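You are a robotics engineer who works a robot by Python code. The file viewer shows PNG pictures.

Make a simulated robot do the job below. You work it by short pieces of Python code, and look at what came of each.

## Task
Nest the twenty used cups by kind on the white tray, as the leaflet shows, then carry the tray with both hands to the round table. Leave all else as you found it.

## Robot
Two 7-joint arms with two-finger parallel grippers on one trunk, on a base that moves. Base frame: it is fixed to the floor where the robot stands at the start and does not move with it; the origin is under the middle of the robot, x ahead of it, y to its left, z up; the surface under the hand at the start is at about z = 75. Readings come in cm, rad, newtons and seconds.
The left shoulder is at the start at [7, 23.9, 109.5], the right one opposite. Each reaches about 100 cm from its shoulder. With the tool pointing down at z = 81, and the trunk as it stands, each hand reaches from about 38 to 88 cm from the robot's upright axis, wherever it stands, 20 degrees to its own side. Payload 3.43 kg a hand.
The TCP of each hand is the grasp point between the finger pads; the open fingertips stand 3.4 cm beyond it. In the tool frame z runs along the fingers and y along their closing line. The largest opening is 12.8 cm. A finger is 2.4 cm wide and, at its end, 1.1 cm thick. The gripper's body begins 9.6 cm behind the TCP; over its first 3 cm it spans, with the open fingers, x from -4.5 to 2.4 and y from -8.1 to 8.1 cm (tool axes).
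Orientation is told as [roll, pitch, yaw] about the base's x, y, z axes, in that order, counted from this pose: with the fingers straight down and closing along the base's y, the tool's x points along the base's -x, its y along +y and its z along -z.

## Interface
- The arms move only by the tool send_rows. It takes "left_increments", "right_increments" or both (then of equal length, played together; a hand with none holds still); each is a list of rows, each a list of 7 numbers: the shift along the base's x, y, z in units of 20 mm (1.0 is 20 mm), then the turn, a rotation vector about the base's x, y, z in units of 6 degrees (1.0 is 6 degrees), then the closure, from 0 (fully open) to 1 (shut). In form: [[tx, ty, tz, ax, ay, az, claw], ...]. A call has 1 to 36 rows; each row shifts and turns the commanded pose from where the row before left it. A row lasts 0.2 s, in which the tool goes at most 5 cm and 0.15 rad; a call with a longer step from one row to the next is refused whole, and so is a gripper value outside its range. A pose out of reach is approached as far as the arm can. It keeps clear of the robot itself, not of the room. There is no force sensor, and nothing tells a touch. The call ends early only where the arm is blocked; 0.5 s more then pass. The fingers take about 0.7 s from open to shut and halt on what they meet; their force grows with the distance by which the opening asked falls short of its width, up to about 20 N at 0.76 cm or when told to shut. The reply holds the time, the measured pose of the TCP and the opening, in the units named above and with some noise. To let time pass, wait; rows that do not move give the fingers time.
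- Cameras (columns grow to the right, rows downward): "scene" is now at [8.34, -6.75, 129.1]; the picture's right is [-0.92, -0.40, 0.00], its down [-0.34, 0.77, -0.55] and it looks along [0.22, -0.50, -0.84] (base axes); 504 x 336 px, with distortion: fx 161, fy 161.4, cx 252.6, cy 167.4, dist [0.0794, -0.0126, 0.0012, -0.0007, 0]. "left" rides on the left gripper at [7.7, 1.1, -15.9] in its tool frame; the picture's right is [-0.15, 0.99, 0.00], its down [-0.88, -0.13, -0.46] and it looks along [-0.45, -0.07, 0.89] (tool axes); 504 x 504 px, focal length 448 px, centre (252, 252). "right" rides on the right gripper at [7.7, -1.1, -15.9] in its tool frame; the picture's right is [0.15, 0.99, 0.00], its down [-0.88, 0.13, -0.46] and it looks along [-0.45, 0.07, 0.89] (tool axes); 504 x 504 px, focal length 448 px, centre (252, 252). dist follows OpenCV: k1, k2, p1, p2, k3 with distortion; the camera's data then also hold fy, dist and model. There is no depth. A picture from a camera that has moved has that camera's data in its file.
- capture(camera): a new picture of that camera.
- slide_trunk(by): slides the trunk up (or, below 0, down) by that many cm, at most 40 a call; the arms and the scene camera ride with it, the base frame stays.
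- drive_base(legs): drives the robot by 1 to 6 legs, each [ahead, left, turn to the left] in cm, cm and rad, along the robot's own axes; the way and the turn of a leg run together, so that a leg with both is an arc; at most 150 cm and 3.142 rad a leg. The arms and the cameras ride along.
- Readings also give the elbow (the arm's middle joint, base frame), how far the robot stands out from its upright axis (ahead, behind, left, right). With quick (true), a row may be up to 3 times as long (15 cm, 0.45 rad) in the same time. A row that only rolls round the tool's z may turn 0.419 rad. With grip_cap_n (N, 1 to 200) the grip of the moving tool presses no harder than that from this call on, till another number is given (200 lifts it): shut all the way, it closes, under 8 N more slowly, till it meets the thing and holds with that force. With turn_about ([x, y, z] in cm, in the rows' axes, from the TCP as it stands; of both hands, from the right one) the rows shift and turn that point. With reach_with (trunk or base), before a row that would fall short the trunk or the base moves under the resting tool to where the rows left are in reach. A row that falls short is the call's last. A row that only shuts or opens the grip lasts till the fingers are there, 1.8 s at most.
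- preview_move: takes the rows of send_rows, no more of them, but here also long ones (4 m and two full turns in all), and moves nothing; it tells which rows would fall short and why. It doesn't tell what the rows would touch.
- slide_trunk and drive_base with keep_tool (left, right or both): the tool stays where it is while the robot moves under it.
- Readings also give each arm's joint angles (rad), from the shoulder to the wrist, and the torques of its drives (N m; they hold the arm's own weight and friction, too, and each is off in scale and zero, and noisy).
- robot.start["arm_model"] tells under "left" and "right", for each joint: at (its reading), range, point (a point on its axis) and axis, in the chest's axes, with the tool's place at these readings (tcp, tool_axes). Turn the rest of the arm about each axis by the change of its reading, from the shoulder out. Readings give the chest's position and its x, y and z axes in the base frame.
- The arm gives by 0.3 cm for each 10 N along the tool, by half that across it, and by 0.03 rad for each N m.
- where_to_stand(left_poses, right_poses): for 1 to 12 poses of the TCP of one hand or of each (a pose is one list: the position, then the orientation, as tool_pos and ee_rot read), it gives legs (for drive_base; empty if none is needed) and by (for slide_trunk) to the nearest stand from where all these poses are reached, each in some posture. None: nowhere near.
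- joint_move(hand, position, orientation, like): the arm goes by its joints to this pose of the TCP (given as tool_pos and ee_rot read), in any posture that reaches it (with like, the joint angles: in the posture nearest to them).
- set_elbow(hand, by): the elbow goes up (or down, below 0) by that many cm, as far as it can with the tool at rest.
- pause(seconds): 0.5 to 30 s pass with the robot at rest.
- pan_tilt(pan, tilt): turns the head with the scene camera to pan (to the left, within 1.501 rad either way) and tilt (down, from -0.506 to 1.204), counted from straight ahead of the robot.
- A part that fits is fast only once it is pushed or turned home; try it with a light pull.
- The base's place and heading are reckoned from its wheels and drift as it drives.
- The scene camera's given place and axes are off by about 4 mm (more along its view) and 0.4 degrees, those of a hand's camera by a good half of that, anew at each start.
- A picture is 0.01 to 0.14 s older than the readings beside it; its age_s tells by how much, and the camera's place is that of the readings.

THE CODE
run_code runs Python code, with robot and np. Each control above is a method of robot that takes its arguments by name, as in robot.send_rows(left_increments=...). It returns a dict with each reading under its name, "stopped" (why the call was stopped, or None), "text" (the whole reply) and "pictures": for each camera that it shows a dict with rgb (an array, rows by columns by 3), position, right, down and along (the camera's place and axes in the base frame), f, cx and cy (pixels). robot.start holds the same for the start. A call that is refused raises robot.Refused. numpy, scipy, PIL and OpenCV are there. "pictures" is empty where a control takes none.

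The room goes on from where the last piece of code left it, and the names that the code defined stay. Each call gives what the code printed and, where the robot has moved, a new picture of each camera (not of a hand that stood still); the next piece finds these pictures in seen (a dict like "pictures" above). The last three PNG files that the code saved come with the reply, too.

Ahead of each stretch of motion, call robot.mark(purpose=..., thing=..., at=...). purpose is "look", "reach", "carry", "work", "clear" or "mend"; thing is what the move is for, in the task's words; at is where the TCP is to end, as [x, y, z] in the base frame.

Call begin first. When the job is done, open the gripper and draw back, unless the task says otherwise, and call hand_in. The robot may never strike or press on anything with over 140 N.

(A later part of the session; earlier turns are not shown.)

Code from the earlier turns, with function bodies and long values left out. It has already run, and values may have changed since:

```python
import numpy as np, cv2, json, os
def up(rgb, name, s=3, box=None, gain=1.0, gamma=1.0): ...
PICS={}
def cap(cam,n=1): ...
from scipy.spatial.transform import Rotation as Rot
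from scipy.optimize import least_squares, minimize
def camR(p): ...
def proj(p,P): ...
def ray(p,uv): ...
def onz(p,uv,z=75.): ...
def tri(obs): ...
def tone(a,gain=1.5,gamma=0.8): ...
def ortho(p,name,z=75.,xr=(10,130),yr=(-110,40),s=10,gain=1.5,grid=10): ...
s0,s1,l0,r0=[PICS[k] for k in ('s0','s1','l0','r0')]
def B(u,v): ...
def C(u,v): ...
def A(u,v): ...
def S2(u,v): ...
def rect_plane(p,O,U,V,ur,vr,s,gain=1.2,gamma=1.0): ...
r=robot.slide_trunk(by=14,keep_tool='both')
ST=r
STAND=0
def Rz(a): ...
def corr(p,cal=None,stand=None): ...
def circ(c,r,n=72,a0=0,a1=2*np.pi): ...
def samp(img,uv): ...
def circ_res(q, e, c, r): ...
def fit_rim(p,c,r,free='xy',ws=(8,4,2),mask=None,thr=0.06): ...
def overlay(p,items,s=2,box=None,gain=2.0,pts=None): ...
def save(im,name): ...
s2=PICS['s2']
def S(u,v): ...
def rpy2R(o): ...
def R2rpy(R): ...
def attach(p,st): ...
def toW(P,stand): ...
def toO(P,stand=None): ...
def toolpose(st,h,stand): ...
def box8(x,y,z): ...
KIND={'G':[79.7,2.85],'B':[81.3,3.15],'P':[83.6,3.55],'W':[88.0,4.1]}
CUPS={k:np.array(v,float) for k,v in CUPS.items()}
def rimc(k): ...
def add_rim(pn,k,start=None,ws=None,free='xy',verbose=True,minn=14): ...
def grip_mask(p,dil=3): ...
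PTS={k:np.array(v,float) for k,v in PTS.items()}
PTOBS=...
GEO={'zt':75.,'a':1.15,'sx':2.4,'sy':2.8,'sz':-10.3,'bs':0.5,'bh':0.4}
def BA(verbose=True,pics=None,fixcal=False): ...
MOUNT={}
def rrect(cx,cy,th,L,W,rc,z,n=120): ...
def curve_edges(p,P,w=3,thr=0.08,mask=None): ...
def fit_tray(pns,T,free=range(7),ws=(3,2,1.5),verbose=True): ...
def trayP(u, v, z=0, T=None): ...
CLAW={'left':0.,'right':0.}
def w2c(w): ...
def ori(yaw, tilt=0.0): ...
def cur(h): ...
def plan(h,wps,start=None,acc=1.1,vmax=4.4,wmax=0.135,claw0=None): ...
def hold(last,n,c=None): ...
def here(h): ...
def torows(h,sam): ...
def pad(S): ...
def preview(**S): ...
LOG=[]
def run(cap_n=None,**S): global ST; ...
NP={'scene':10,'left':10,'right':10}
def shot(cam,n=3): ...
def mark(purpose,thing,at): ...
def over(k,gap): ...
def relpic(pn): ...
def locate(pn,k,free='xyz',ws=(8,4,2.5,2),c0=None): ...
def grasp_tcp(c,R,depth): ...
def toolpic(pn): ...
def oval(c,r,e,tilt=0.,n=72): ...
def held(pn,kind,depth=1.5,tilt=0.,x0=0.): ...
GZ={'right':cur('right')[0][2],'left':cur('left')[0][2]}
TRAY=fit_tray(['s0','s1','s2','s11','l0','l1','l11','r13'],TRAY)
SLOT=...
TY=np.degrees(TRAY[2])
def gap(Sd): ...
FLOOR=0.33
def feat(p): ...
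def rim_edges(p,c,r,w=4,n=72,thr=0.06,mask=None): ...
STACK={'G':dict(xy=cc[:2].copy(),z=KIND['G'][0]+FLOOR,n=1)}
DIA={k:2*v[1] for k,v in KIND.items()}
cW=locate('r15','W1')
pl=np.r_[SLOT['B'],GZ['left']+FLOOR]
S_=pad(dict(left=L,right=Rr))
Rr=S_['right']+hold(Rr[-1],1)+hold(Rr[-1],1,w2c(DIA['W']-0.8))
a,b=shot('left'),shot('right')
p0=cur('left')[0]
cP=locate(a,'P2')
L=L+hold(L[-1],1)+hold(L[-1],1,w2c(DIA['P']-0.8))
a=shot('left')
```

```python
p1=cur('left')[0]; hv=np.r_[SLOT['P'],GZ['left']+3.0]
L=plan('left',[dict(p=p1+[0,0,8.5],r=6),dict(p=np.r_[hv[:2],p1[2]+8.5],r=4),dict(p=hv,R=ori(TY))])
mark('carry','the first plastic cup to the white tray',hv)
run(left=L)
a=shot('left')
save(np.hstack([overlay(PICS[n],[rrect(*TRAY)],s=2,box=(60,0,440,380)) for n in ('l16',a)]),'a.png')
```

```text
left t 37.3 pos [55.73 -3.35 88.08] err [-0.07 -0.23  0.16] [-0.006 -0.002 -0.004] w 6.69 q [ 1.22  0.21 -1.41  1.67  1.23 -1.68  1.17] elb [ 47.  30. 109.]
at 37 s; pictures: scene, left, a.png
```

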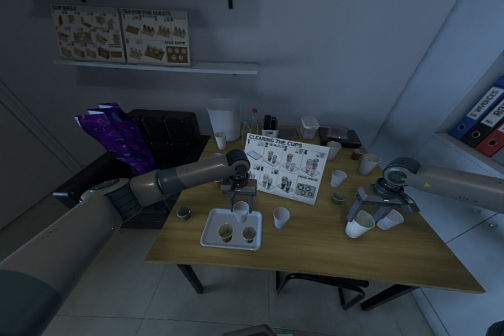

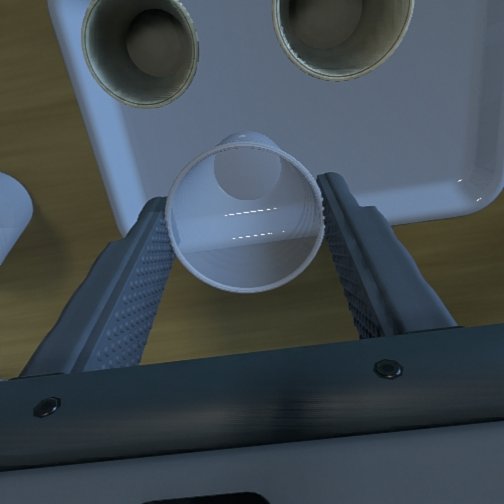

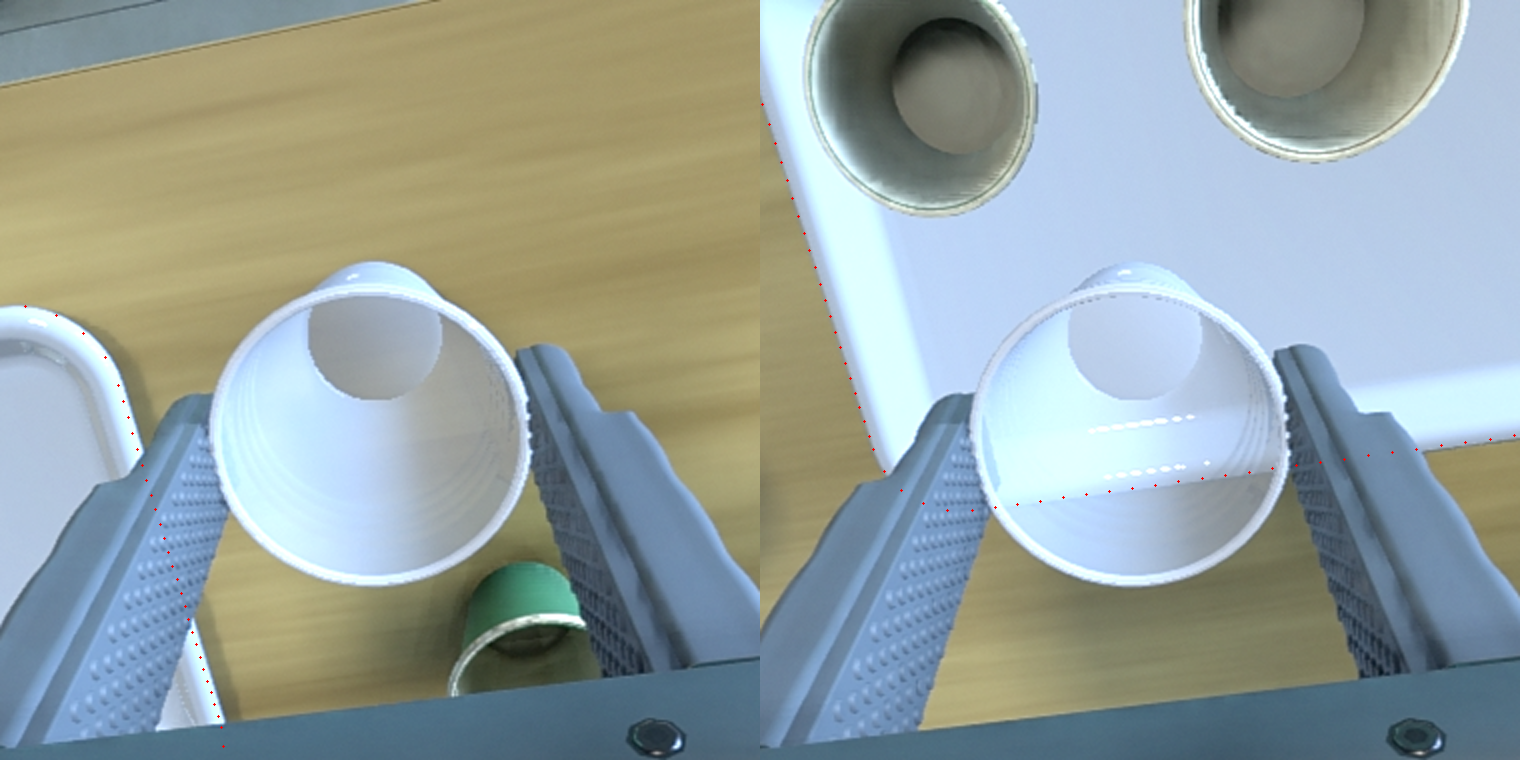

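```python
pl=np.r_[SLOT['P'],GZ['left']+FLOOR]
L=plan('left',[dict(p=pl,R=ori(TY),v=1.0)]); L=L+hold(L[-1],1)+hold(L[-1],1,w2c(DIA['P']+1.2))
mark('carry','the first plastic cup onto the white tray',pl)
run(left=L)
a=shot('left'); STACK['P']=dict(xy=cur('left')[0][:2].copy(),z=KIND['P'][0]+FLOOR,n=1)
im1=overlay(relpic(a),[circ(np.r_[STACK[k]['xy'],STACK[k]['z']],KIND[k][1]) for k in STACK],s=2,box=(60,0,440,380))
p0=cur('left')[0]
L=plan('left',[dict(p=p0+[0,0,11],r=7),dict(p=[44,33,100],R=ori(TY))])
p1=cur('right')[0]; hv=np.r_[SLOT['W'],GZ['right']+3.2]
Rr=plan('right',[dict(p=p1+[0,0,11],r=6),dict(p=np.r_[hv[:2],p1[2]+11],r=3),dict(p=hv,R=ori(TY))],vmax=4.0)
print(gap(dict(left=L,right=Rr)),len(L),len(Rr))
mark('carry','the first white cup to the white tray',hv)
run(left=L,right=Rr)
b=shot('right')
save(np.hstack([im1,overlay(relpic(b),[circ(np.r_[STACK[k]['xy'],STACK[k]['z']],KIND[k][1]) for k in STACK],s=2,box=(60,0,440,380))]),'a.png')
```

```text
left t 39.7 pos [55.86 -3.   85.1 ] err [ 0.06  0.12 -0.15] [ 0.007 -0.001  0.004] w 8.26 q [ 1.18  0.21 -1.44  1.64  1.19 -1.65  1.16] elb [ 47.  29. 108.]
29.73201274594932 16 24
left t 45.8 pos [ 43.98  32.96 100.15] err [-0.02 -0.04  0.15] [-0.004 -0.001  0.001] w 8.26 q [ 1.31  1.15 -1.24  2.32  1.56 -1.71  0.91] elb [ 27.  62. 119.]
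right t 45.8 pos [57.81  6.98 91.1 ] err [-0.06  0.28  0.19] [-0.001  0.001  0.001] w 7.78 q [ 1.35  0.12 -1.49  1.55 -1.8   1.61 -1.49] elb [ 49. -26. 114.]
at 46 s; pictures: scene, right, left, a.png
```

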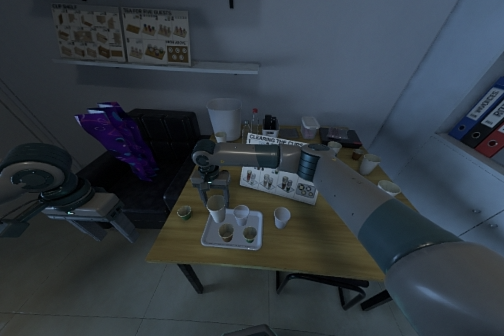

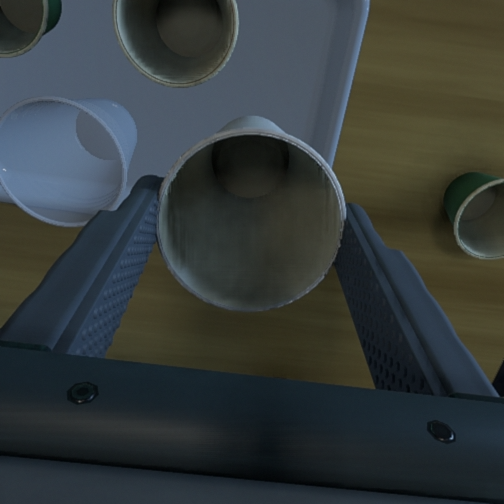

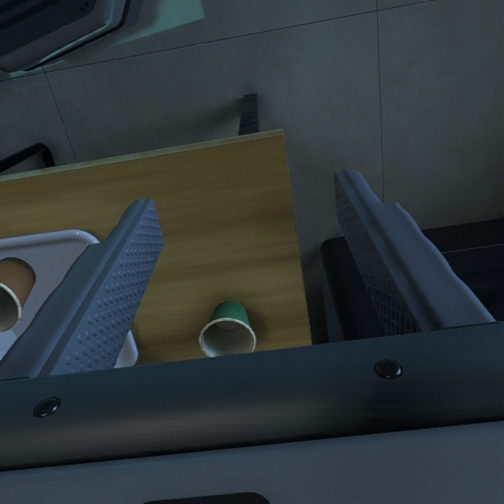

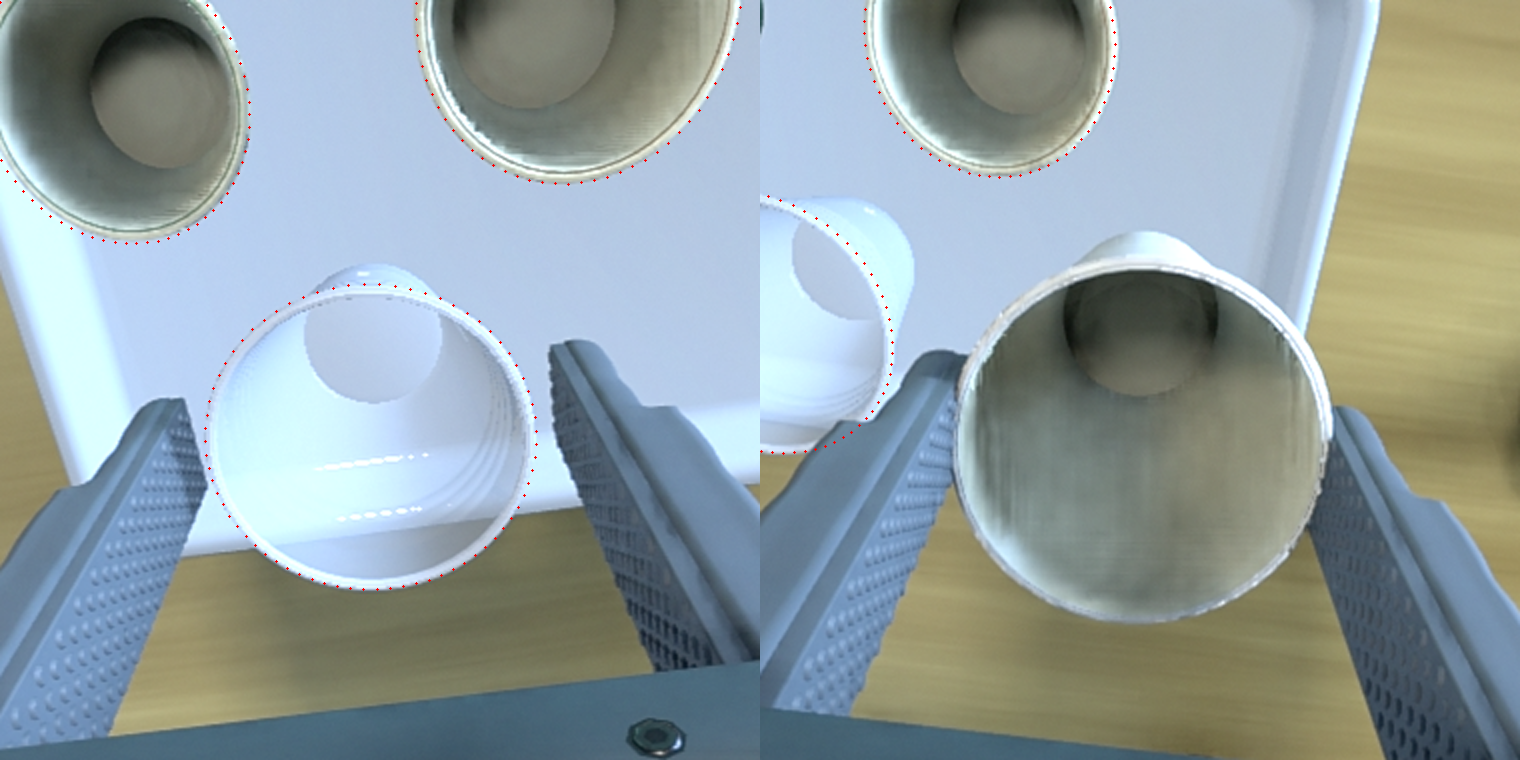

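```python
pl=np.r_[SLOT['W'],GZ['right']+FLOOR]
Rr=plan('right',[dict(p=pl,R=ori(TY),v=1.0)]); Rr=Rr+hold(Rr[-1],1)+hold(Rr[-1],1,w2c(DIA['W']+1.2))
mark('carry','the first white cup onto the white tray',pl)
run(right=Rr)
b=shot('right'); c=shot('scene',6); STACK['W']=dict(xy=cur('right')[0][:2].copy(),z=KIND['W'][0]+FLOOR,n=1)
def stackrims(): return [circ(np.r_[STACK[k]['xy'],STACK[k]['z']],KIND[k][1]) for k in STACK]
save(overlay(relpic(b),stackrims(),s=2,box=(0,0,504,380)),'a.png')
CUPS['W2']=onz(corr(s0),np.array([(633/3),(216/3)]),KIND['W'][0])[:2]
CUPS['W3']=onz(corr(s2),np.array(S(1160,387)),KIND['W'][0])[:2]
CUPS['W4']=onz(corr(s2),np.array(S(971,321)),KIND['W'][0])[:2]
CUPS['W5']=onz(corr(PICS['s11']),np.array(S(402,272)),KIND['W'][0])[:2]
CUPS['P3']=onz(corr(PICS['s11']),np.array(S(383,378)),KIND['P'][0])[:2]
CUPS['B3']=onz(corr(PICS['s11']),np.array(S(1090,354)),KIND['B'][0])[:2]
print({k:np.round(v,1) for k,v in CUPS.items()})
save(overlay(PICS[c],[circ(*rimc(k),n=24) for k in CUPS],s=6,box=(170,110,420,250),gain=1.6),'b.png')
save(overlay(PICS['s12'],[circ(*rimc(k),n=24) for k in CUPS],s=6,box=(170,110,420,250),gain=1.6),'c.png')
```

```text
right t 47.5 pos [57.8   6.58 87.83] err [-0.07 -0.12 -0.21] [-0.005 -0.003 -0.007] w 9.79 q [ 1.31  0.13 -1.52  1.53 -1.84  1.58 -1.5 ] elb [ 49. -26. 112.]
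{'G1': array([ 46.3, -31.4]), 'G2': array([63. , 22.7]), 'G3': array([ 60.6, -53.4]), 'B1': array([81.7,  7.2]), 'B2': array([73.2, 21.3]), 'B3': array([ 94.5, -86.2]), 'P1': array([ 52.3, -20.6]), 'P2': array([52.1, 21.7]), 'P3': array([99.7,  8.1]), 'P4': array([ 72.2, -59.1]), 'P5': array([ 45.8, -66.6]), 'W1': array([ 44.6, -51.3]), 'W2': array([ 59.2, -74.3]), 'W3': array([ 80.4, -82.6]), 'W4': array([ 96.9, -69.1]), 'W5': array([121.7,   5.3])}
at 47 s; pictures: scene, right, a.png, b.png, c.png
```

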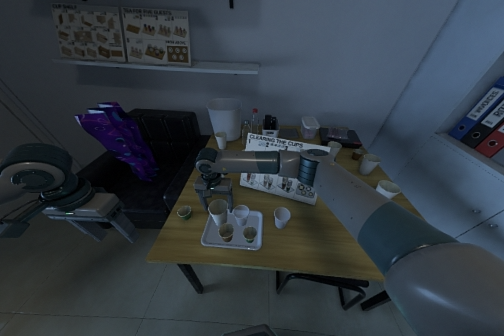

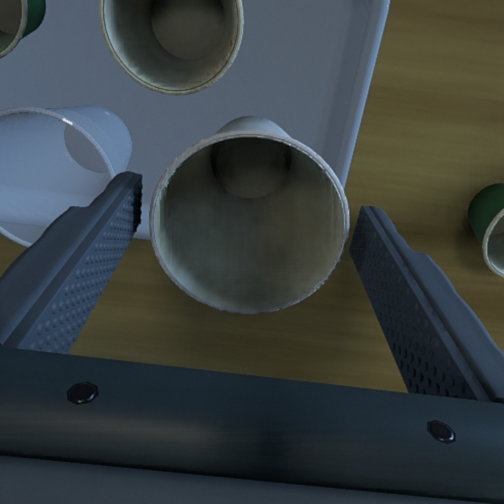

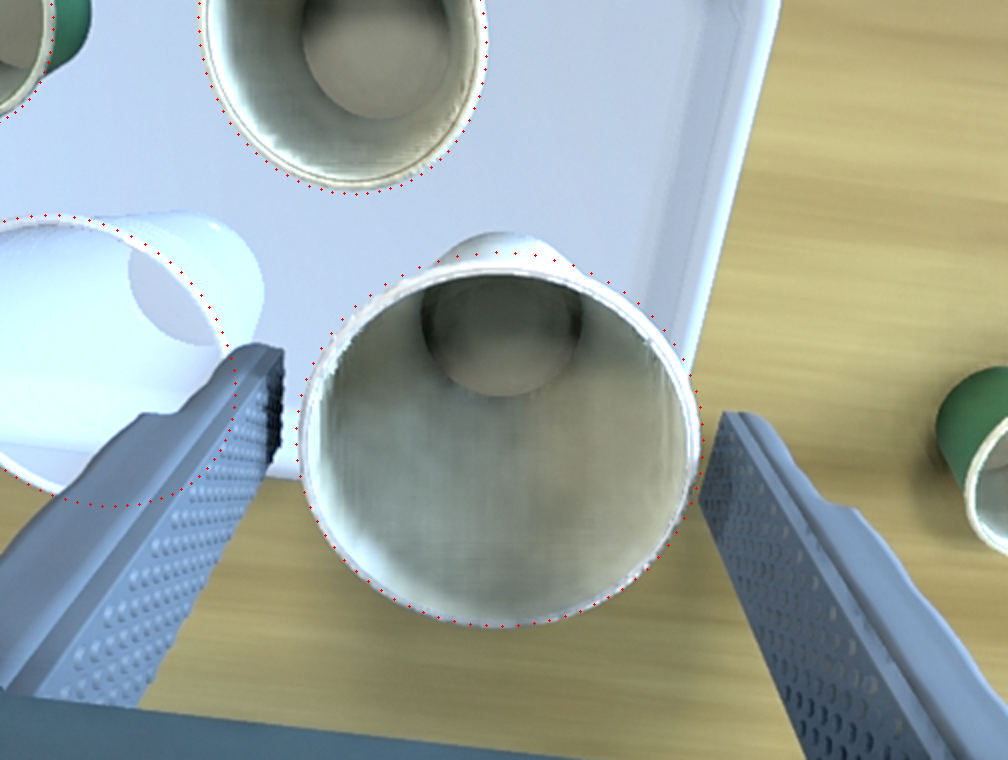

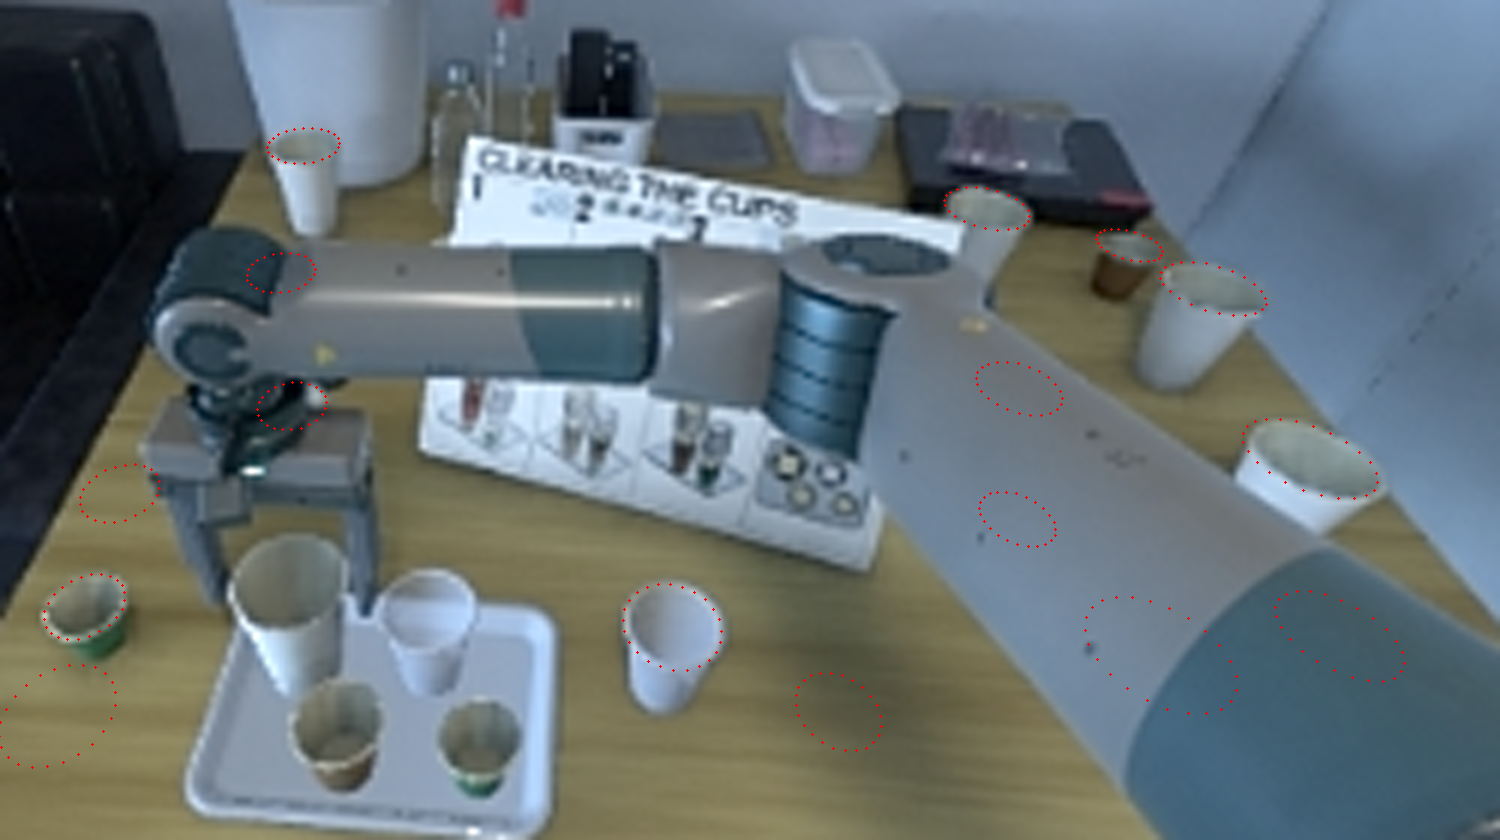

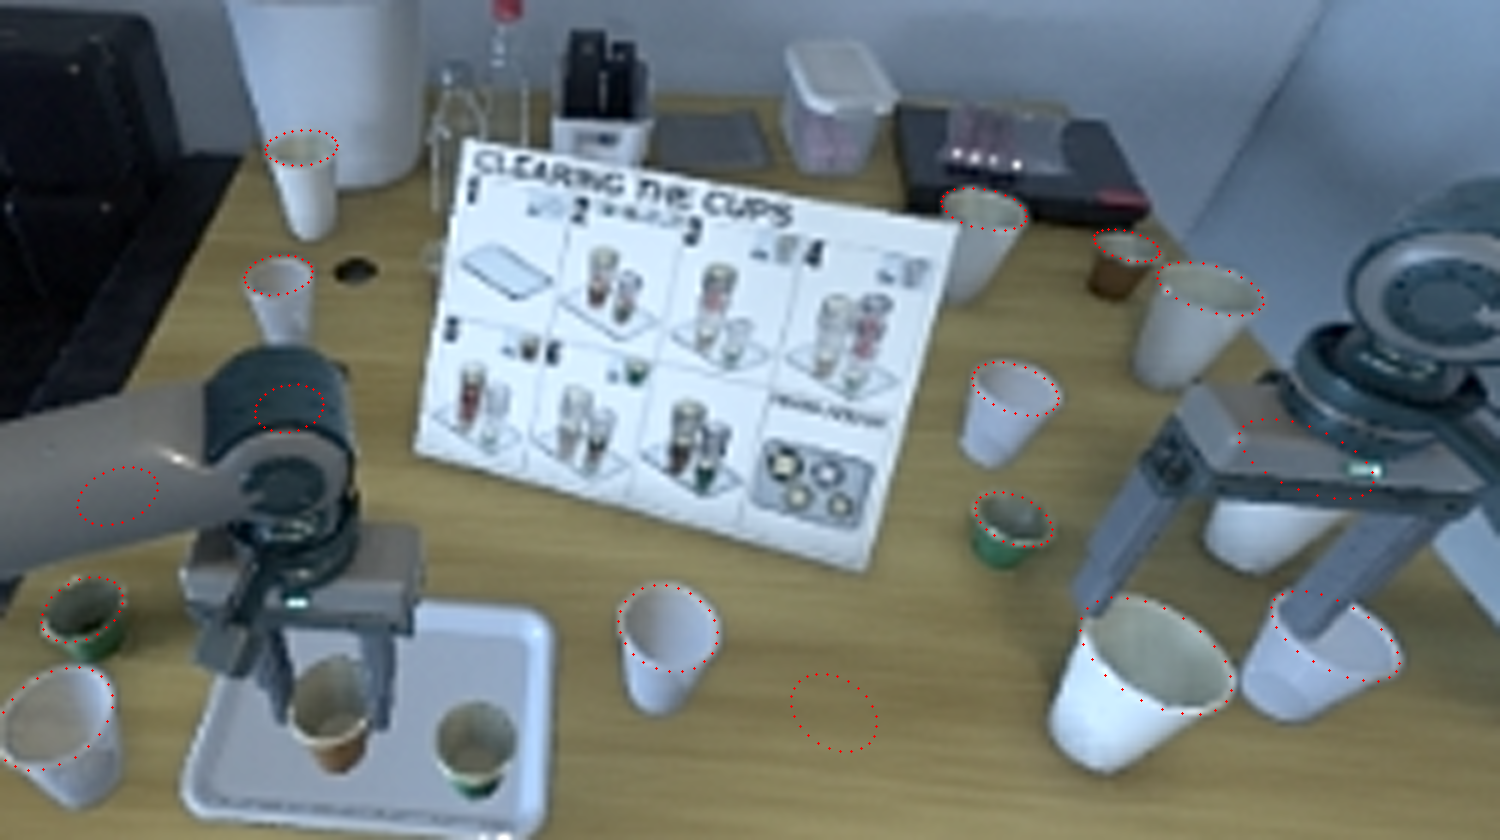

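```python
GONE={'G1','B2','P2','W1'}
STACK['W']['xy']=np.array([57.92,6.58])
def gpts(w):
    P=[]
    for sg in(1,-1):
        for z in (3.4,2,0,-2,-4.5,-7,-9.6):
            th=1.1 if z>0 else 1.7
            for x in(-1.2,0,1.2):
                for y in(w/2,w/2+th): P.append([x,sg*y,z])
    nf=len(P)
    for z in(-9.6,-12.6,-15):
        for x in(-4.5,-1,2.4):
            for y in np.linspace(-8.1,8.1,7): P.append([x,y,z])
    for z in(-14,-17,-20):
        for x in(5,8,10.5):
            for y in(-3.8,0,3.8): P.append([x,y,z])
    for z in(-16,-20,-24,-29):
        for a in np.linspace(0,2*np.pi,10,endpoint=False): P.append([5.5*np.cos(a),5.5*np.sin(a),z])
    return np.array(P)
from scipy.spatial import ConvexHull
OBST={}
def hull(name,P): OBST[name]=ConvexHull(np.array(P,float)).equations
def cylhull(name,xy,r0,r1,z0,z1): hull(name,np.vstack([circ(np.r_[xy,z0],r0,16),circ(np.r_[xy,z1],r1,16)]))
Ul=PTS['BR']-PTS['BL']; Ul[2]=0; Ul/=np.linalg.norm(Ul); Nl=np.array([-Ul[1],Ul[0],0])
hull('leaflet',[PTS['BL'],PTS['BR'],PTS['TL']+[0,0,.3],PTS['TR']+[0,0,.5],PTS['BL']+16*Nl,PTS['BR']+16*Nl])
hull('desk',box8((37.6,155),(-75,44),(72,75.2))@Rz(np.radians(-12.5)).T)
def sd_cone(P,xy,R,z1):
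    rho=np.linalg.norm(P[:,:2]-xy,axis=1); r=R*(0.62+0.38*np.clip((P[:,2]-75.2)/(z1-75.2),0,1))
    a=rho-r; b=P[:,2]-z1-0.15; return np.where((a>0)&(b>0),np.hypot(a,b),np.maximum(a,b))
def heldpts(hc,R):
    # hc=(kind, rim centre in the tool frame); the cup stays upright
    k,c=hc; H=KIND[k][0]-75.2; r=KIND[k][1]
    return np.vstack([circ([0,0,-H*t],r*(1-0.38*t),12) for t in(0,.33,.66,1)])+R@c
def clear(sam,skip=(),hc=None,label=''):
    best={}
    for p,R,c in sam:
        P=p+gpts(12.8*(1-c))@R.T
        if hc is not None: P=np.vstack([P,p+heldpts(hc,R)])
        for n,E in OBST.items():
            if n in skip: continue
            best[n]=min(best.get(n,99),(P@E[:,:3].T+E[:,3]).max(1).min())
        for k in CUPS:
            if k in GONE or k in skip: continue
            best[k]=min(best.get(k,99),sd_cone(P,CUPS[k],KIND[k[0]][1],KIND[k[0]][0]).min())
        for k,s in STACK.items():
            if 's'+k in skip: continue
            best['s'+k]=min(best.get('s'+k,99),sd_cone(P,s['xy'],KIND[k][1],s['z']).min())
    print('clearance',label,[(k,round(float(v),1)) for k,v in sorted(best.items(),key=lambda t:t[1])[:5]]); return min(best.values())
p0=cur('right')[0]
Rr=plan('right',[dict(p=p0+[0,0,7.5],r=4,c=CLAW['right']),dict(p=[53,-40,95.5],r=20),dict(p=over('W2',4.5),R=ori(TY),c=w2c(11.2))])
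m=clear(Rr,skip=('sW',)); preview(right=Rr)
assert m>1
mark('reach','the second white cup',Rr[-1][0])
run(right=Rr)
b,c=shot('right'),shot('scene',6)
cW=locate(b,'W2',ws=(14,8,4,2.5,2)); CUPS['W2']=cW[:2].copy(); add_rim(b,'W2',free='xyz')
save(overlay(relpic(b),[circ(cW,KIND['W'][1])]+[circ(*rimc(k)) for k in CUPS if k not in GONE],s=2),'a.png')
save(overlay(PICS[c],stackrims(),s=12,box=(190,185,280,255),gain=1.6),'b.png')
```

```text
clearance  [('sP', 1.4), ('W2', 4.5), ('sB', 4.7), ('leaflet', 6.8), ('sG', 8.7)]
preview 25 rows: right hand would fall short: row 23, 24, 25 (row 23: joint 7 at its end (1 is at the shoulder); short by 2.7 cm and 0.0 rad; another posture of the arm reaches the last pose; with reach_with the robot looks for a place from which the rows are in reach)
right t 53.4 pos [ 58.43 -69.56  93.74] err [-0.73  4.79  0.08] [-0.003 -0.003 -0.002] w 11.1 q [ 1.41  1.21 -1.5   1.11 -1.59  1.46 -3.  ] elb [ 25. -63. 121.]
Traceback (most recent call last):
  File "code28", line 55, in <module>
    run(right=Rr)
    ~~~^^^^^^^^^^
  File "code15", line 74, in run
    if bad: raise RuntimeError('off target')
            ^^^^^^^^^^^^^^^^^^^^^^^^^^^^^^^^
RuntimeError: off target
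at 53 s; pictures: scene, right
```

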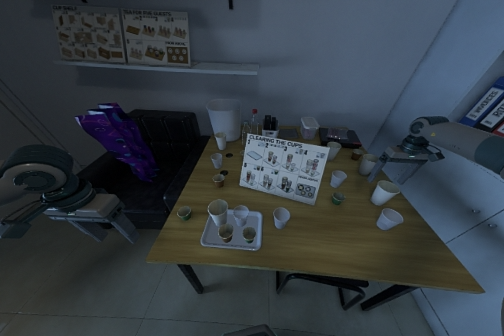

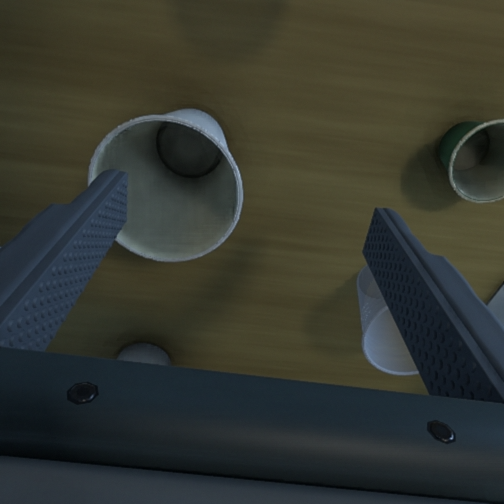

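```python
CLAW['right']=w2c(ST['right_width'])
b,c=shot('right'),shot('scene',8)
cW=locate(b,'W2',ws=(14,8,4,2.5,2)); CUPS['W2']=cW[:2].copy(); add_rim(b,'W2',free='xyz'); add_rim(b,'G3'); add_rim(b,'P4')
_run=run
def run(cap_n=None,**S):
    r=preview(**S)
    if 'every row is in reach' not in r['text']: raise RuntimeError('not in reach; nothing moved')
    return _run(cap_n=cap_n,**S)
Rr=plan('right',[dict(p=over('W2',3.0),R=ori(-40),c=w2c(11.2))])
m=clear(Rr); assert m>1
mark('reach','the second white cup',Rr[-1][0])
run(right=Rr)
b=shot('right')
cW=locate(b,'W2',ws=(14,8,4,2.5,2)); add_rim(b,'W2',free='xyz')
save(overlay(relpic(b),[circ(cW,KIND['W'][1])]+[circ(*rimc(k)) for k in CUPS if k not in GONE],s=2),'a.png')
save(overlay(PICS[c],stackrims(),s=12,box=(190,185,280,255),gain=1.6),'b.png')
```

```text
locate r19 W2 [ 58.72 -74.31  85.71] d [-0.44  0.04 -0.06] 51 0.23
r19 W2 [ 58.61 -74.28  85.79] 4.28 52 0.23
r19 G3 [ 60.63 -53.45  79.55] 2.89 42 0.21
r19 P4 [ 72.16 -59.22  83.11] 3.53 24 0.23
clearance  [('W2', 3.1), ('P4', 10.6), ('P5', 11.6), ('G3', 12.6), ('desk', 13.6)]
preview 8 rows: every row is in reach
right t 55.5 pos [ 58.74 -74.36  92.34] err [ 0.02 -0.05  0.18] [-0. -0.  0.] w 11.18 q [ 1.38  1.15 -1.49  0.87 -1.57  1.45 -2.73] elb [ 27. -62. 120.]
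locate r20 W2 [ 58.81 -74.49  85.73] d [ 0.1  -0.19 -0.03] 68 0.22
r20 W2 [ 58.5  -74.39  85.69] 4.28 68 0.18
at 56 s; pictures: scene, right, a.png, b.png
```

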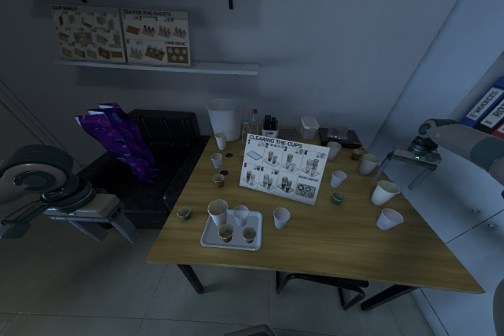

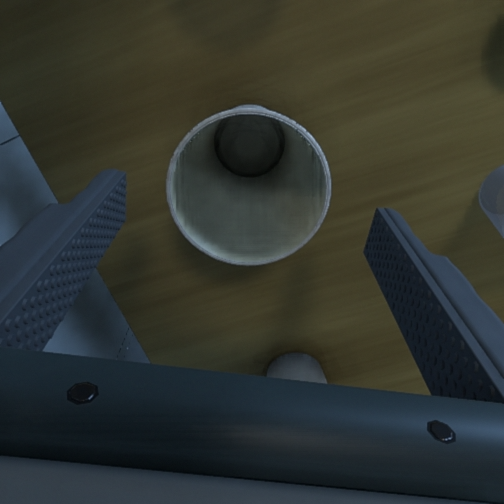

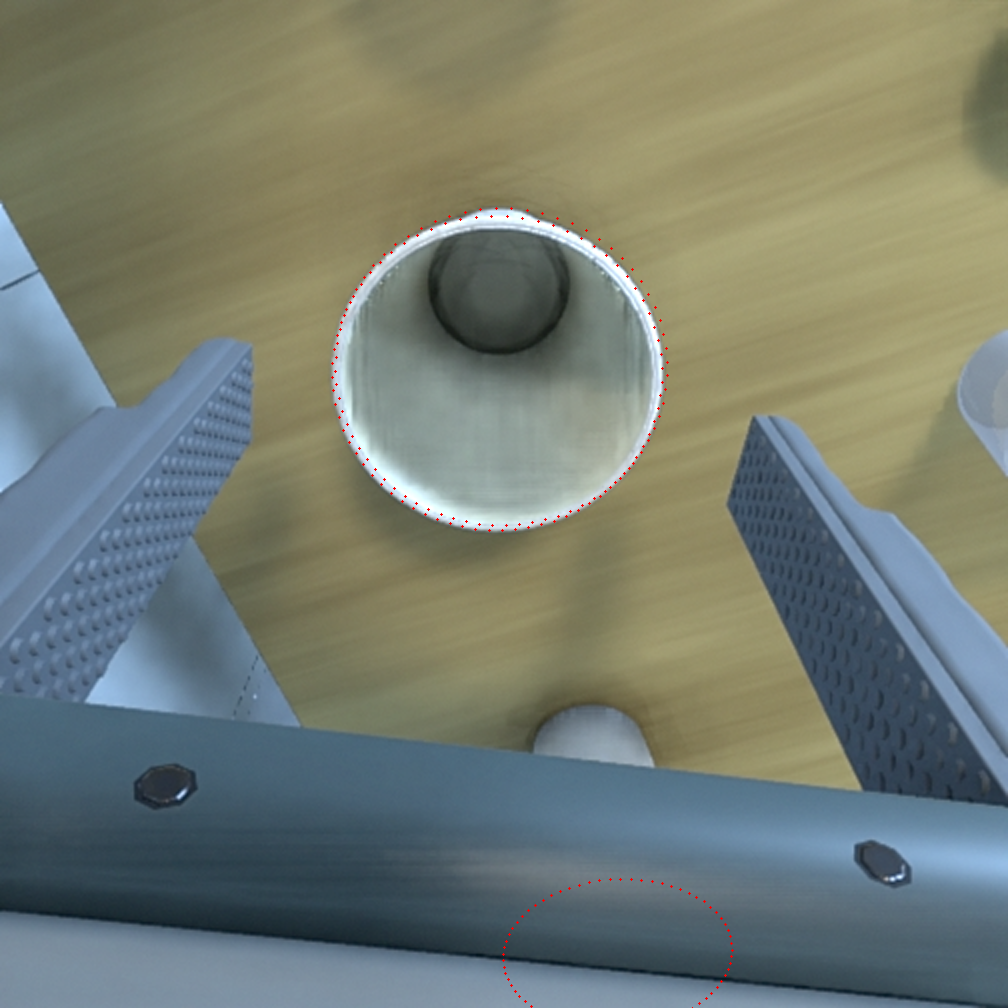

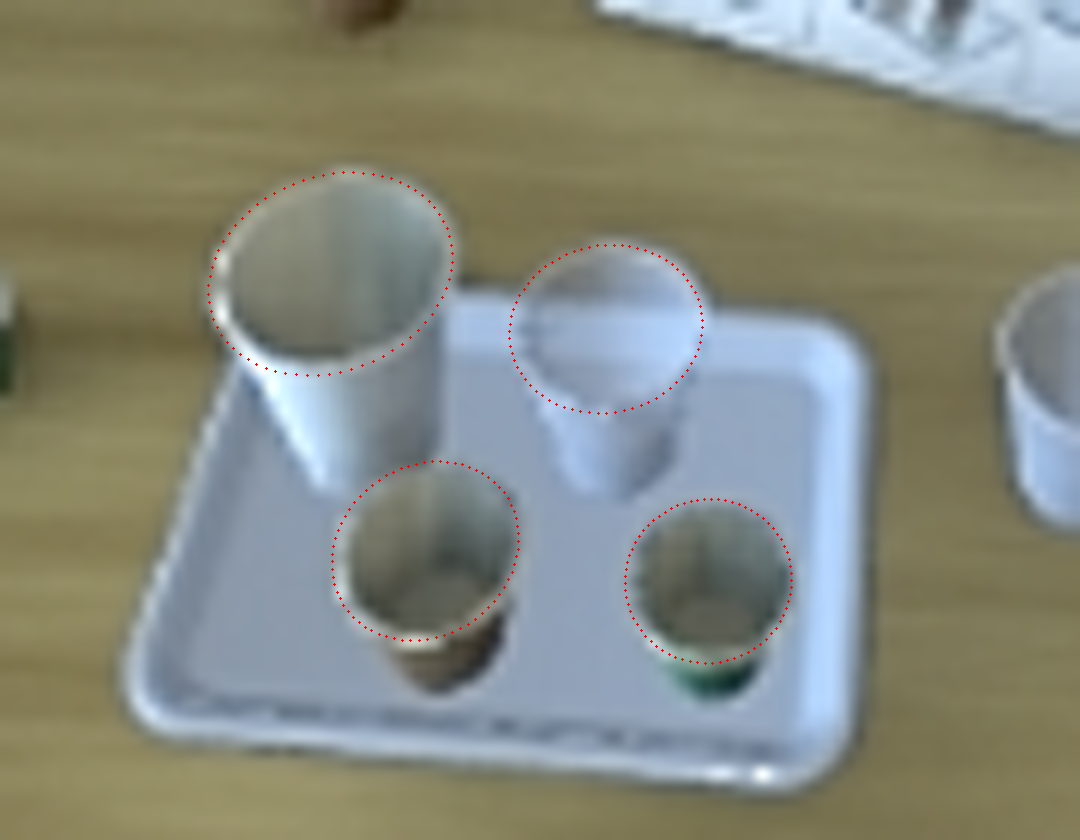

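```python
print(ST['time_s'],ST['right_tool_pos'],ST['right_ee_rot'],ST['left_tool_pos'])
for i in range(5):
    r=robot.capture(camera='right'); p=r['pictures']['right']; t,R=toolpose(r,'right',0)
    print(r['time_s'],r['right_tool_pos'],r['right_ee_rot'],r['left_tool_pos'],p['position'],np.round((p['position']-t)@R,2))
for n,p in PICS.items():
    if p['cam']!='scene':
        t,R=toolpose(p['st'],p['cam'],0); print(n,np.round((p['position']-t)@R,2),np.round(Rot.from_matrix((camR(p)@R).T@MOUNT[p['cam']][1]).as_rotvec(),4))
```

```text
55.5 [58.74, -74.36, 92.34] [0.0, 0.0, -0.698] [44.07, 32.83, 100.08]
Traceback (most recent call last):
  File "code30", line 4, in <module>
    r=robot.capture(camera='right'); p=r['pictures']['right']; t,R=toolpose(r,'right',0)
                                                                   ~~~~~~~~^^^^^^^^^^^^^
  File "code11", line 14, in toolpose
    return toW(st[h+'_tool_pos'],stand), Rz(STANDS[stand][2])@rpy2R(st[h+'_ee_rot'])
               ~~^^^^^^^^^^^^^^^
KeyError: 'right_tool_pos'
at 56 s; pictures: none, as the robot has not moved
```

```python
print(r.keys(), r['text'])
for n,p in PICS.items():
    if p['cam']!='scene':
        t,R=toolpose(p['st'],p['cam'],0); print(n,np.round((p['position']-t)@R,2),np.round(Rot.from_matrix((camR(p)@R).T@MOUNT[p['cam']][1]).as_rotvec(),4))
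for l in LOG:
    d={x.split(':')[0]:x.split(':')[1] for x in l.split('\n') if ':' in x}
    print(d['time_s'],d['left_tool_pos'],d['right_tool_pos'],d['chest position'])
```

```text
dict_keys(['stopped', 'text', 'taken', 'pictures']) taken
l0 [  7.47   1.27 -15.82] [ 0.0003 -0.0005 -0.0002]
r0 [  7.58  -0.95 -15.86] [-0.0005 -0.0006  0.0001]
l1 [  7.57   0.99 -15.98] [-0.0003  0.0005  0.0002]
r1 [  7.55  -0.94 -15.87] [ 0.0005  0.0006 -0.0001]
l11 [  7.54   0.98 -15.99] [-0.001   0.001   0.0001]
r11 [  7.7   -1.16 -15.98] [-0.001  -0.001  -0.0053]
l12 [  7.56   1.09 -15.84] [ 0.0014 -0.0002 -0.0006]
r12 [  7.74  -0.99 -15.88] [-0.0012 -0.0022 -0.0031]
r13 [  7.84  -1.23 -16.02] [-0.0011 -0.0003 -0.0025]
r14 [  7.79  -1.08 -16.06] [-0.0009 -0.0002 -0.0031]
l13 [  7.52   1.19 -15.94] [-0.      0.0015 -0.0038]
r15 [  7.65  -1.12 -15.99] [ 0.     -0.0002 -0.0009]
l14 [  7.48   1.   -15.93] [-0.0005  0.001   0.0008]
r16 [  7.7   -1.08 -15.87] [-0.0013 -0.0022  0.0006]
l15 [  7.41   1.04 -15.93] [ 0.0015  0.002  -0.0007]
l16 [  7.62   0.92 -15.95] [-0.0015  0.0021 -0.0001]
l17 [  7.45   1.13 -15.79] [-0.002  -0.0003  0.0022]
l18 [  7.5    0.81 -15.96] [-0.0007  0.0019  0.0021]
r17 [  7.64  -1.15 -15.82] [-0.0005  0.0006 -0.0001]
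r18 [  7.64  -1.05 -16.04] [-0.0016 -0.0012 -0.0008]
r19 [  7.62  -0.96 -15.86] [-0.      0.0007  0.0009]
r20 [  7.78  -1.18 -15.75] [-0.0037  0.0021 -0.0032]
 8.1  [73.31, 21.71, 88.41]  [46.32, -31.11, 87.63]  [0.46, -0.14, 123.42]
 13.6  [73.13, 21.32, 82.81]  [46.3, -31.41, 81.3]  [0.46, -0.14, 123.43]
 17.3  [73.12, 21.37, 82.81]  [47.73, -5.38, 84.45]  [0.51, 0.02, 123.27]
 18.8  [73.12, 21.37, 82.81]  [47.72, -5.67, 81.58]  [0.51, 0.02, 123.27]
 23.9  [49.84, 3.66, 85.96]  [44.6, -51.39, 93.7]  [0.37, -0.25, 123.49]
 27.7  [49.73, 3.91, 83.15]  [44.57, -51.16, 87.71]  [0.41, -0.19, 123.27]
 30.4  [52.09, 21.74, 91.03]  [44.56, -51.18, 87.69]  [0.4, -0.16, 123.54]
 34.0  [52.25, 21.86, 84.92]  [44.57, -51.17, 87.69]  [0.4, -0.17, 123.54]
 37.3  [55.73, -3.35, 88.08]  [44.57, -51.18, 87.69]  [0.38, -0.24, 123.5]
 39.7  [55.86, -3.0, 85.1]  [44.57, -51.18, 87.68]  [0.38, -0.24, 123.5]
 45.8  [43.98, 32.96, 100.15]  [57.81, 6.98, 91.1]  [0.4, 0.24, 123.35]
 47.5  [44.02, 33.03, 100.17]  [57.8, 6.58, 87.83]  [0.4, 0.26, 123.35]
 53.4  [44.06, 32.84, 100.09]  [58.43, -69.56, 93.74]  [0.47, -0.01, 123.64]
 55.5  [44.07, 32.83, 100.08]  [58.74, -74.36, 92.34]  [0.49, -0.01, 123.64]
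at 56 s; pictures: none, as the robot has not moved
```

```python
for h in('left','right'):
    a=[];b=[]
    for n,p in PICS.items():
        if p['cam']==h:
            t,R=toolpose(p['st'],h,0); a.append((p['position']-t)@R); b.append(camR(p)@R)
    u,s_,vt=np.linalg.svd(np.mean(b,0)); MOUNT[h]=(np.mean(a,0),u@vt); print(h,np.round(MOUNT[h][0],2))
def fuse(st,h,p):
    t,R=np.array(st[h+'_tool_pos']),rpy2R(st[h+'_ee_rot'])
    Rc=camR(p).T@MOUNT[h][1]; Rm=Rot.from_matrix([R,Rc]).mean().as_matrix()
    tc=np.array(p['position'])-Rm@MOUNT[h][0]
    st[h+'_tool_pos']=list((t+tc)/2); st[h+'_ee_rot']=list(R2rpy(Rm))
def setcam(p):
    h=p['cam']; t,R=np.array(p['st'][h+'_tool_pos']),rpy2R(p['st'][h+'_ee_rot'])
    p['position']=t+R@MOUNT[h][0]; p['right'],p['down'],p['along']=MOUNT[h][1]@R.T
for n,p in PICS.items():
    if p['cam']!='scene': fuse(p['st'],p['cam'],p); setcam(p)
def sync(r):
    global ST
    ST=r
    for h in('left','right'):
        p=r['pictures'].get(h) or robot.capture(camera=h)['pictures'][h]
        fuse(ST,h,p)
sync(ST)
def shot(cam,n=3):
    p=cap(cam,n); NP[cam]+=1; nm=cam[0]+str(NP[cam]); p.update(cam=cam,stand=STAND,name=nm); attach(p,ST); PICS[nm]=p
    if cam!='scene': setcam(p)
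    return nm
def relpic(pn): return PICS[pn]
def _run(cap_n=None,**S):
    S=pad(S); rows={h:torows(h,v) for h,v in S.items()}; n=len(next(iter(S.values())))
    k=int(np.ceil(n/36)); cuts=np.round(np.linspace(0,n,k+1)).astype(int)
    for a,b in zip(cuts[:-1],cuts[1:]):
        kw={h+'_increments':v[a:b] for h,v in rows.items()}
        if cap_n: kw['grip_cap_n']=cap_n
        r=robot.send_rows(**kw); LOG.append(r['text'])
        for h in S: CLAW[h]=S[h][b-1][2]
        if r['stopped']: sync(r); print('STOPPED',r['stopped'],r['text']); raise RuntimeError('stopped')
    sync(r); bad=False
    for h,v in S.items():
        p,R=cur(h); e=p-v[-1][0]; ea=Rot.from_matrix(R@v[-1][1].T).as_rotvec()
        print(h,'t',r['time_s'],'pos',np.round(p,2),'err',np.round(e,2),np.round(ea,3),'w',r[h+'_width'],'q',np.round(r[h+'_joint angles'],2),'elb',np.round(r[h+'_elbow']))
        if np.linalg.norm(e)>0.8 or np.linalg.norm(ea)>0.05: bad=True
    extra=[l for l in r['text'].split('\n') if l.split(':')[0] not in r]
    if extra: print(extra)
    if bad: raise RuntimeError('off target')
    return r
BA(); DIA={k:2*v[1] for k,v in KIND.items()}
cW=locate('r20','W2')
Rg=ori(-40)
Rr=plan('right',[dict(p=grasp_tcp(cW,Rg,1.3),R=Rg,v=2.2)]); Rr=Rr+hold(Rr[-1],1)+hold(Rr[-1],1,w2c(DIA['W']-0.75))
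mark('reach','the second white cup',Rr[-1][0])
run(cap_n=2,right=Rr)
b=shot('right'); t,R=cur('right'); HC={'right':('W',(cW-t)@R)}; print(HC)
save(overlay(PICS[b],[circ(cW,KIND['W'][1])],s=2,box=(60,0,440,380)),'a.png')
```

```text
left [  7.51   1.04 -15.91]
right [  7.68  -1.08 -15.92]
('cal', 'scene') [-0.0069  0.0047 -0.0042  0.1115  0.2996  0.6941] +- [0.002 0.002 0.001 0.139 0.162 0.087]
('cal', 'left') [-0.0003 -0.0023  0.0022  0.379  -0.0912 -0.0716] +- [0.002 0.002 0.002 0.039 0.043 0.053]
('cal', 'right') [-0.0016 -0.0014 -0.0007  0.0596 -0.2429  0.3313] +- [0.002 0.002 0.001 0.029 0.04  0.052]
('geo', 'zt') [75.2] +- [0.351]
('geo', 'a') [1.16] +- [0.017]
('geo', 'sx') [2.38] +- [0.098]
('geo', 'sy') [2.85] +- [0.053]
('geo', 'sz') [-10.41] +- [0.104]
('geo', 'bs') [0.56] +- [0.037]
('geo', 'bh') [0.54] +- [0.136]
('kind', 'G') [79.47  2.88] +- [0.07  0.012]
('kind', 'B') [80.66  3.17] +- [0.088 0.014]
('kind', 'P') [83.04  3.53] +- [0.075 0.014]
('kind', 'W') [85.69  4.27] +- [0.117 0.021]
chi2 192.3
locate r20 W2 [ 58.72 -74.45  85.7 ] d [-0.01 -0.11  0.  ] 68 0.2
preview 7 rows: every row is in reach
right t 60.3 pos [ 58.64 -74.28  87.85] err [-0.08  0.17  0.05] [0.002 0.003 0.001] w 7.8 q [ 1.3   1.12 -1.48  0.82 -1.55  1.38 -2.75] elb [ 28. -61. 118.]
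{'right': ('W', array([-0.18232479, -0.07577003,  2.15035485]))}
at 60 s; pictures: scene, right, a.png
```

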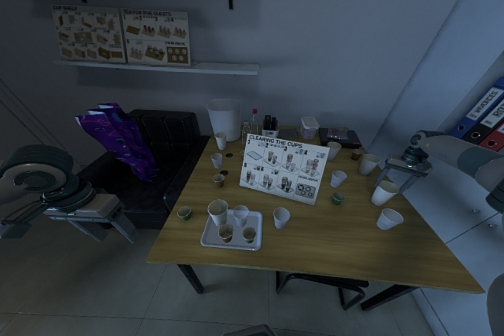

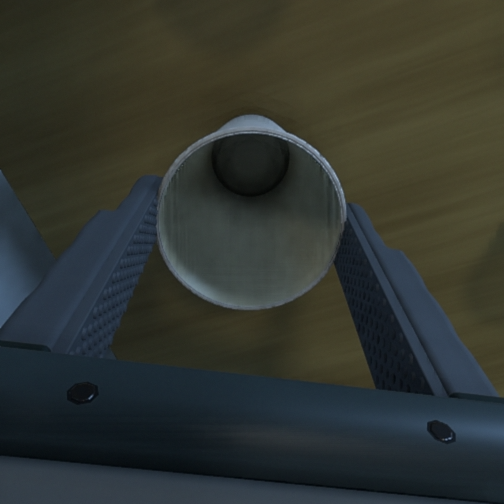

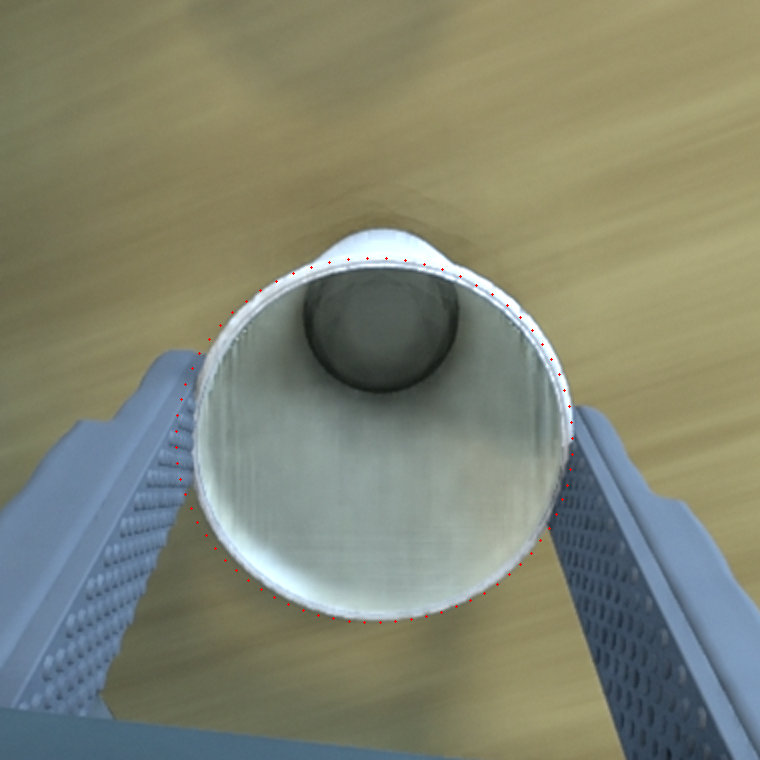

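```python
GONE.add('W2')
def held(pn,kind,c0,Rcup=None,chan='blue',zs=0.1):
    # rim of the held cup in the tool frame; Rcup: cup axes in the tool frame
    p=toolpic(pn); q=corr(p); r=KIND[kind][1]+0.04; x=np.r_[c0[0],0,c0[2],r-0.25]
    Rc=np.eye(3) if Rcup is None else Rcup; a=np.linspace(0,2*np.pi,72,endpoint=False)
    def ov(x): return np.stack([r*np.cos(a),x[3]*np.sin(a),0*a],-1)@Rc.T+x[:3]
    for w in (7,4,2.5):
        i,e,nn=curve_edges(p,ov(x),w,thr=0.04)
        ok=np.abs(np.sin(i/72*2*np.pi))<0.95; i,e,nn=i[ok],e[ok],nn[ok]
        s=least_squares(lambda x:np.r_[((proj(q,ov(x)[i])-e)*nn).sum(1)/2,(x[2]-c0[2])/zs*.5,x[1]*2],x,loss='cauchy',f_scale=max(.5,w/8)); x=s.x
    print('held',pn,kind,np.round(x,2),len(e),round(np.median(np.abs(s.fun))*2,2)); return x[:3]
hc=held('r21','W',HC['right'][1]); HC['right']=('W',hc)
def tcp_for(h,R,rim): return np.asarray(rim,float)-R@HC[h][1]
def hover(h,R,above=1.6):
    k=HC[h][0]; s=STACK[k]; return tcp_for(h,R,np.r_[s['xy'],s['z']+KIND[k][0]-75.2+above])
Rg=ori(-40); hv=hover('right',Rg); p1=cur('right')[0]
Rr=plan('right',[dict(p=p1+[0,0,12],r=7),dict(p=[53,-40,hv[2]+1],r=20),dict(p=hv+[0,0,0.5],r=2),dict(p=hv,R=Rg)],vmax=4.2)
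m=clear(Rr[3:],hc=HC['right']); assert m>1
mark('carry','the second white cup to the white stack',hv)
run(right=Rr)
b=shot('right')
save(np.hstack([overlay(PICS['r21'],[],s=2,box=(60,0,440,380)),overlay(PICS[b],stackrims(),s=2,box=(60,0,440,380))]),'a.png')
```

```text
held r21 W [-0.03  0.02  2.09  4.12] 52 0.1
clearance  [('sW', 1.4), ('sP', 4.6), ('P1', 5.3), ('leaflet', 6.6), ('P5', 6.9)]
preview 27 rows: every row is in reach
right t 66.9 pos [ 58.04   6.64 100.22] err [ 0.16  0.06 -0.06] [-0.001  0.    -0.   ] w 7.8 q [ 1.56  0.14 -1.54  1.57 -1.58  1.6  -1.01] elb [ 50. -26. 123.]
at 67 s; pictures: scene, right, a.png
```

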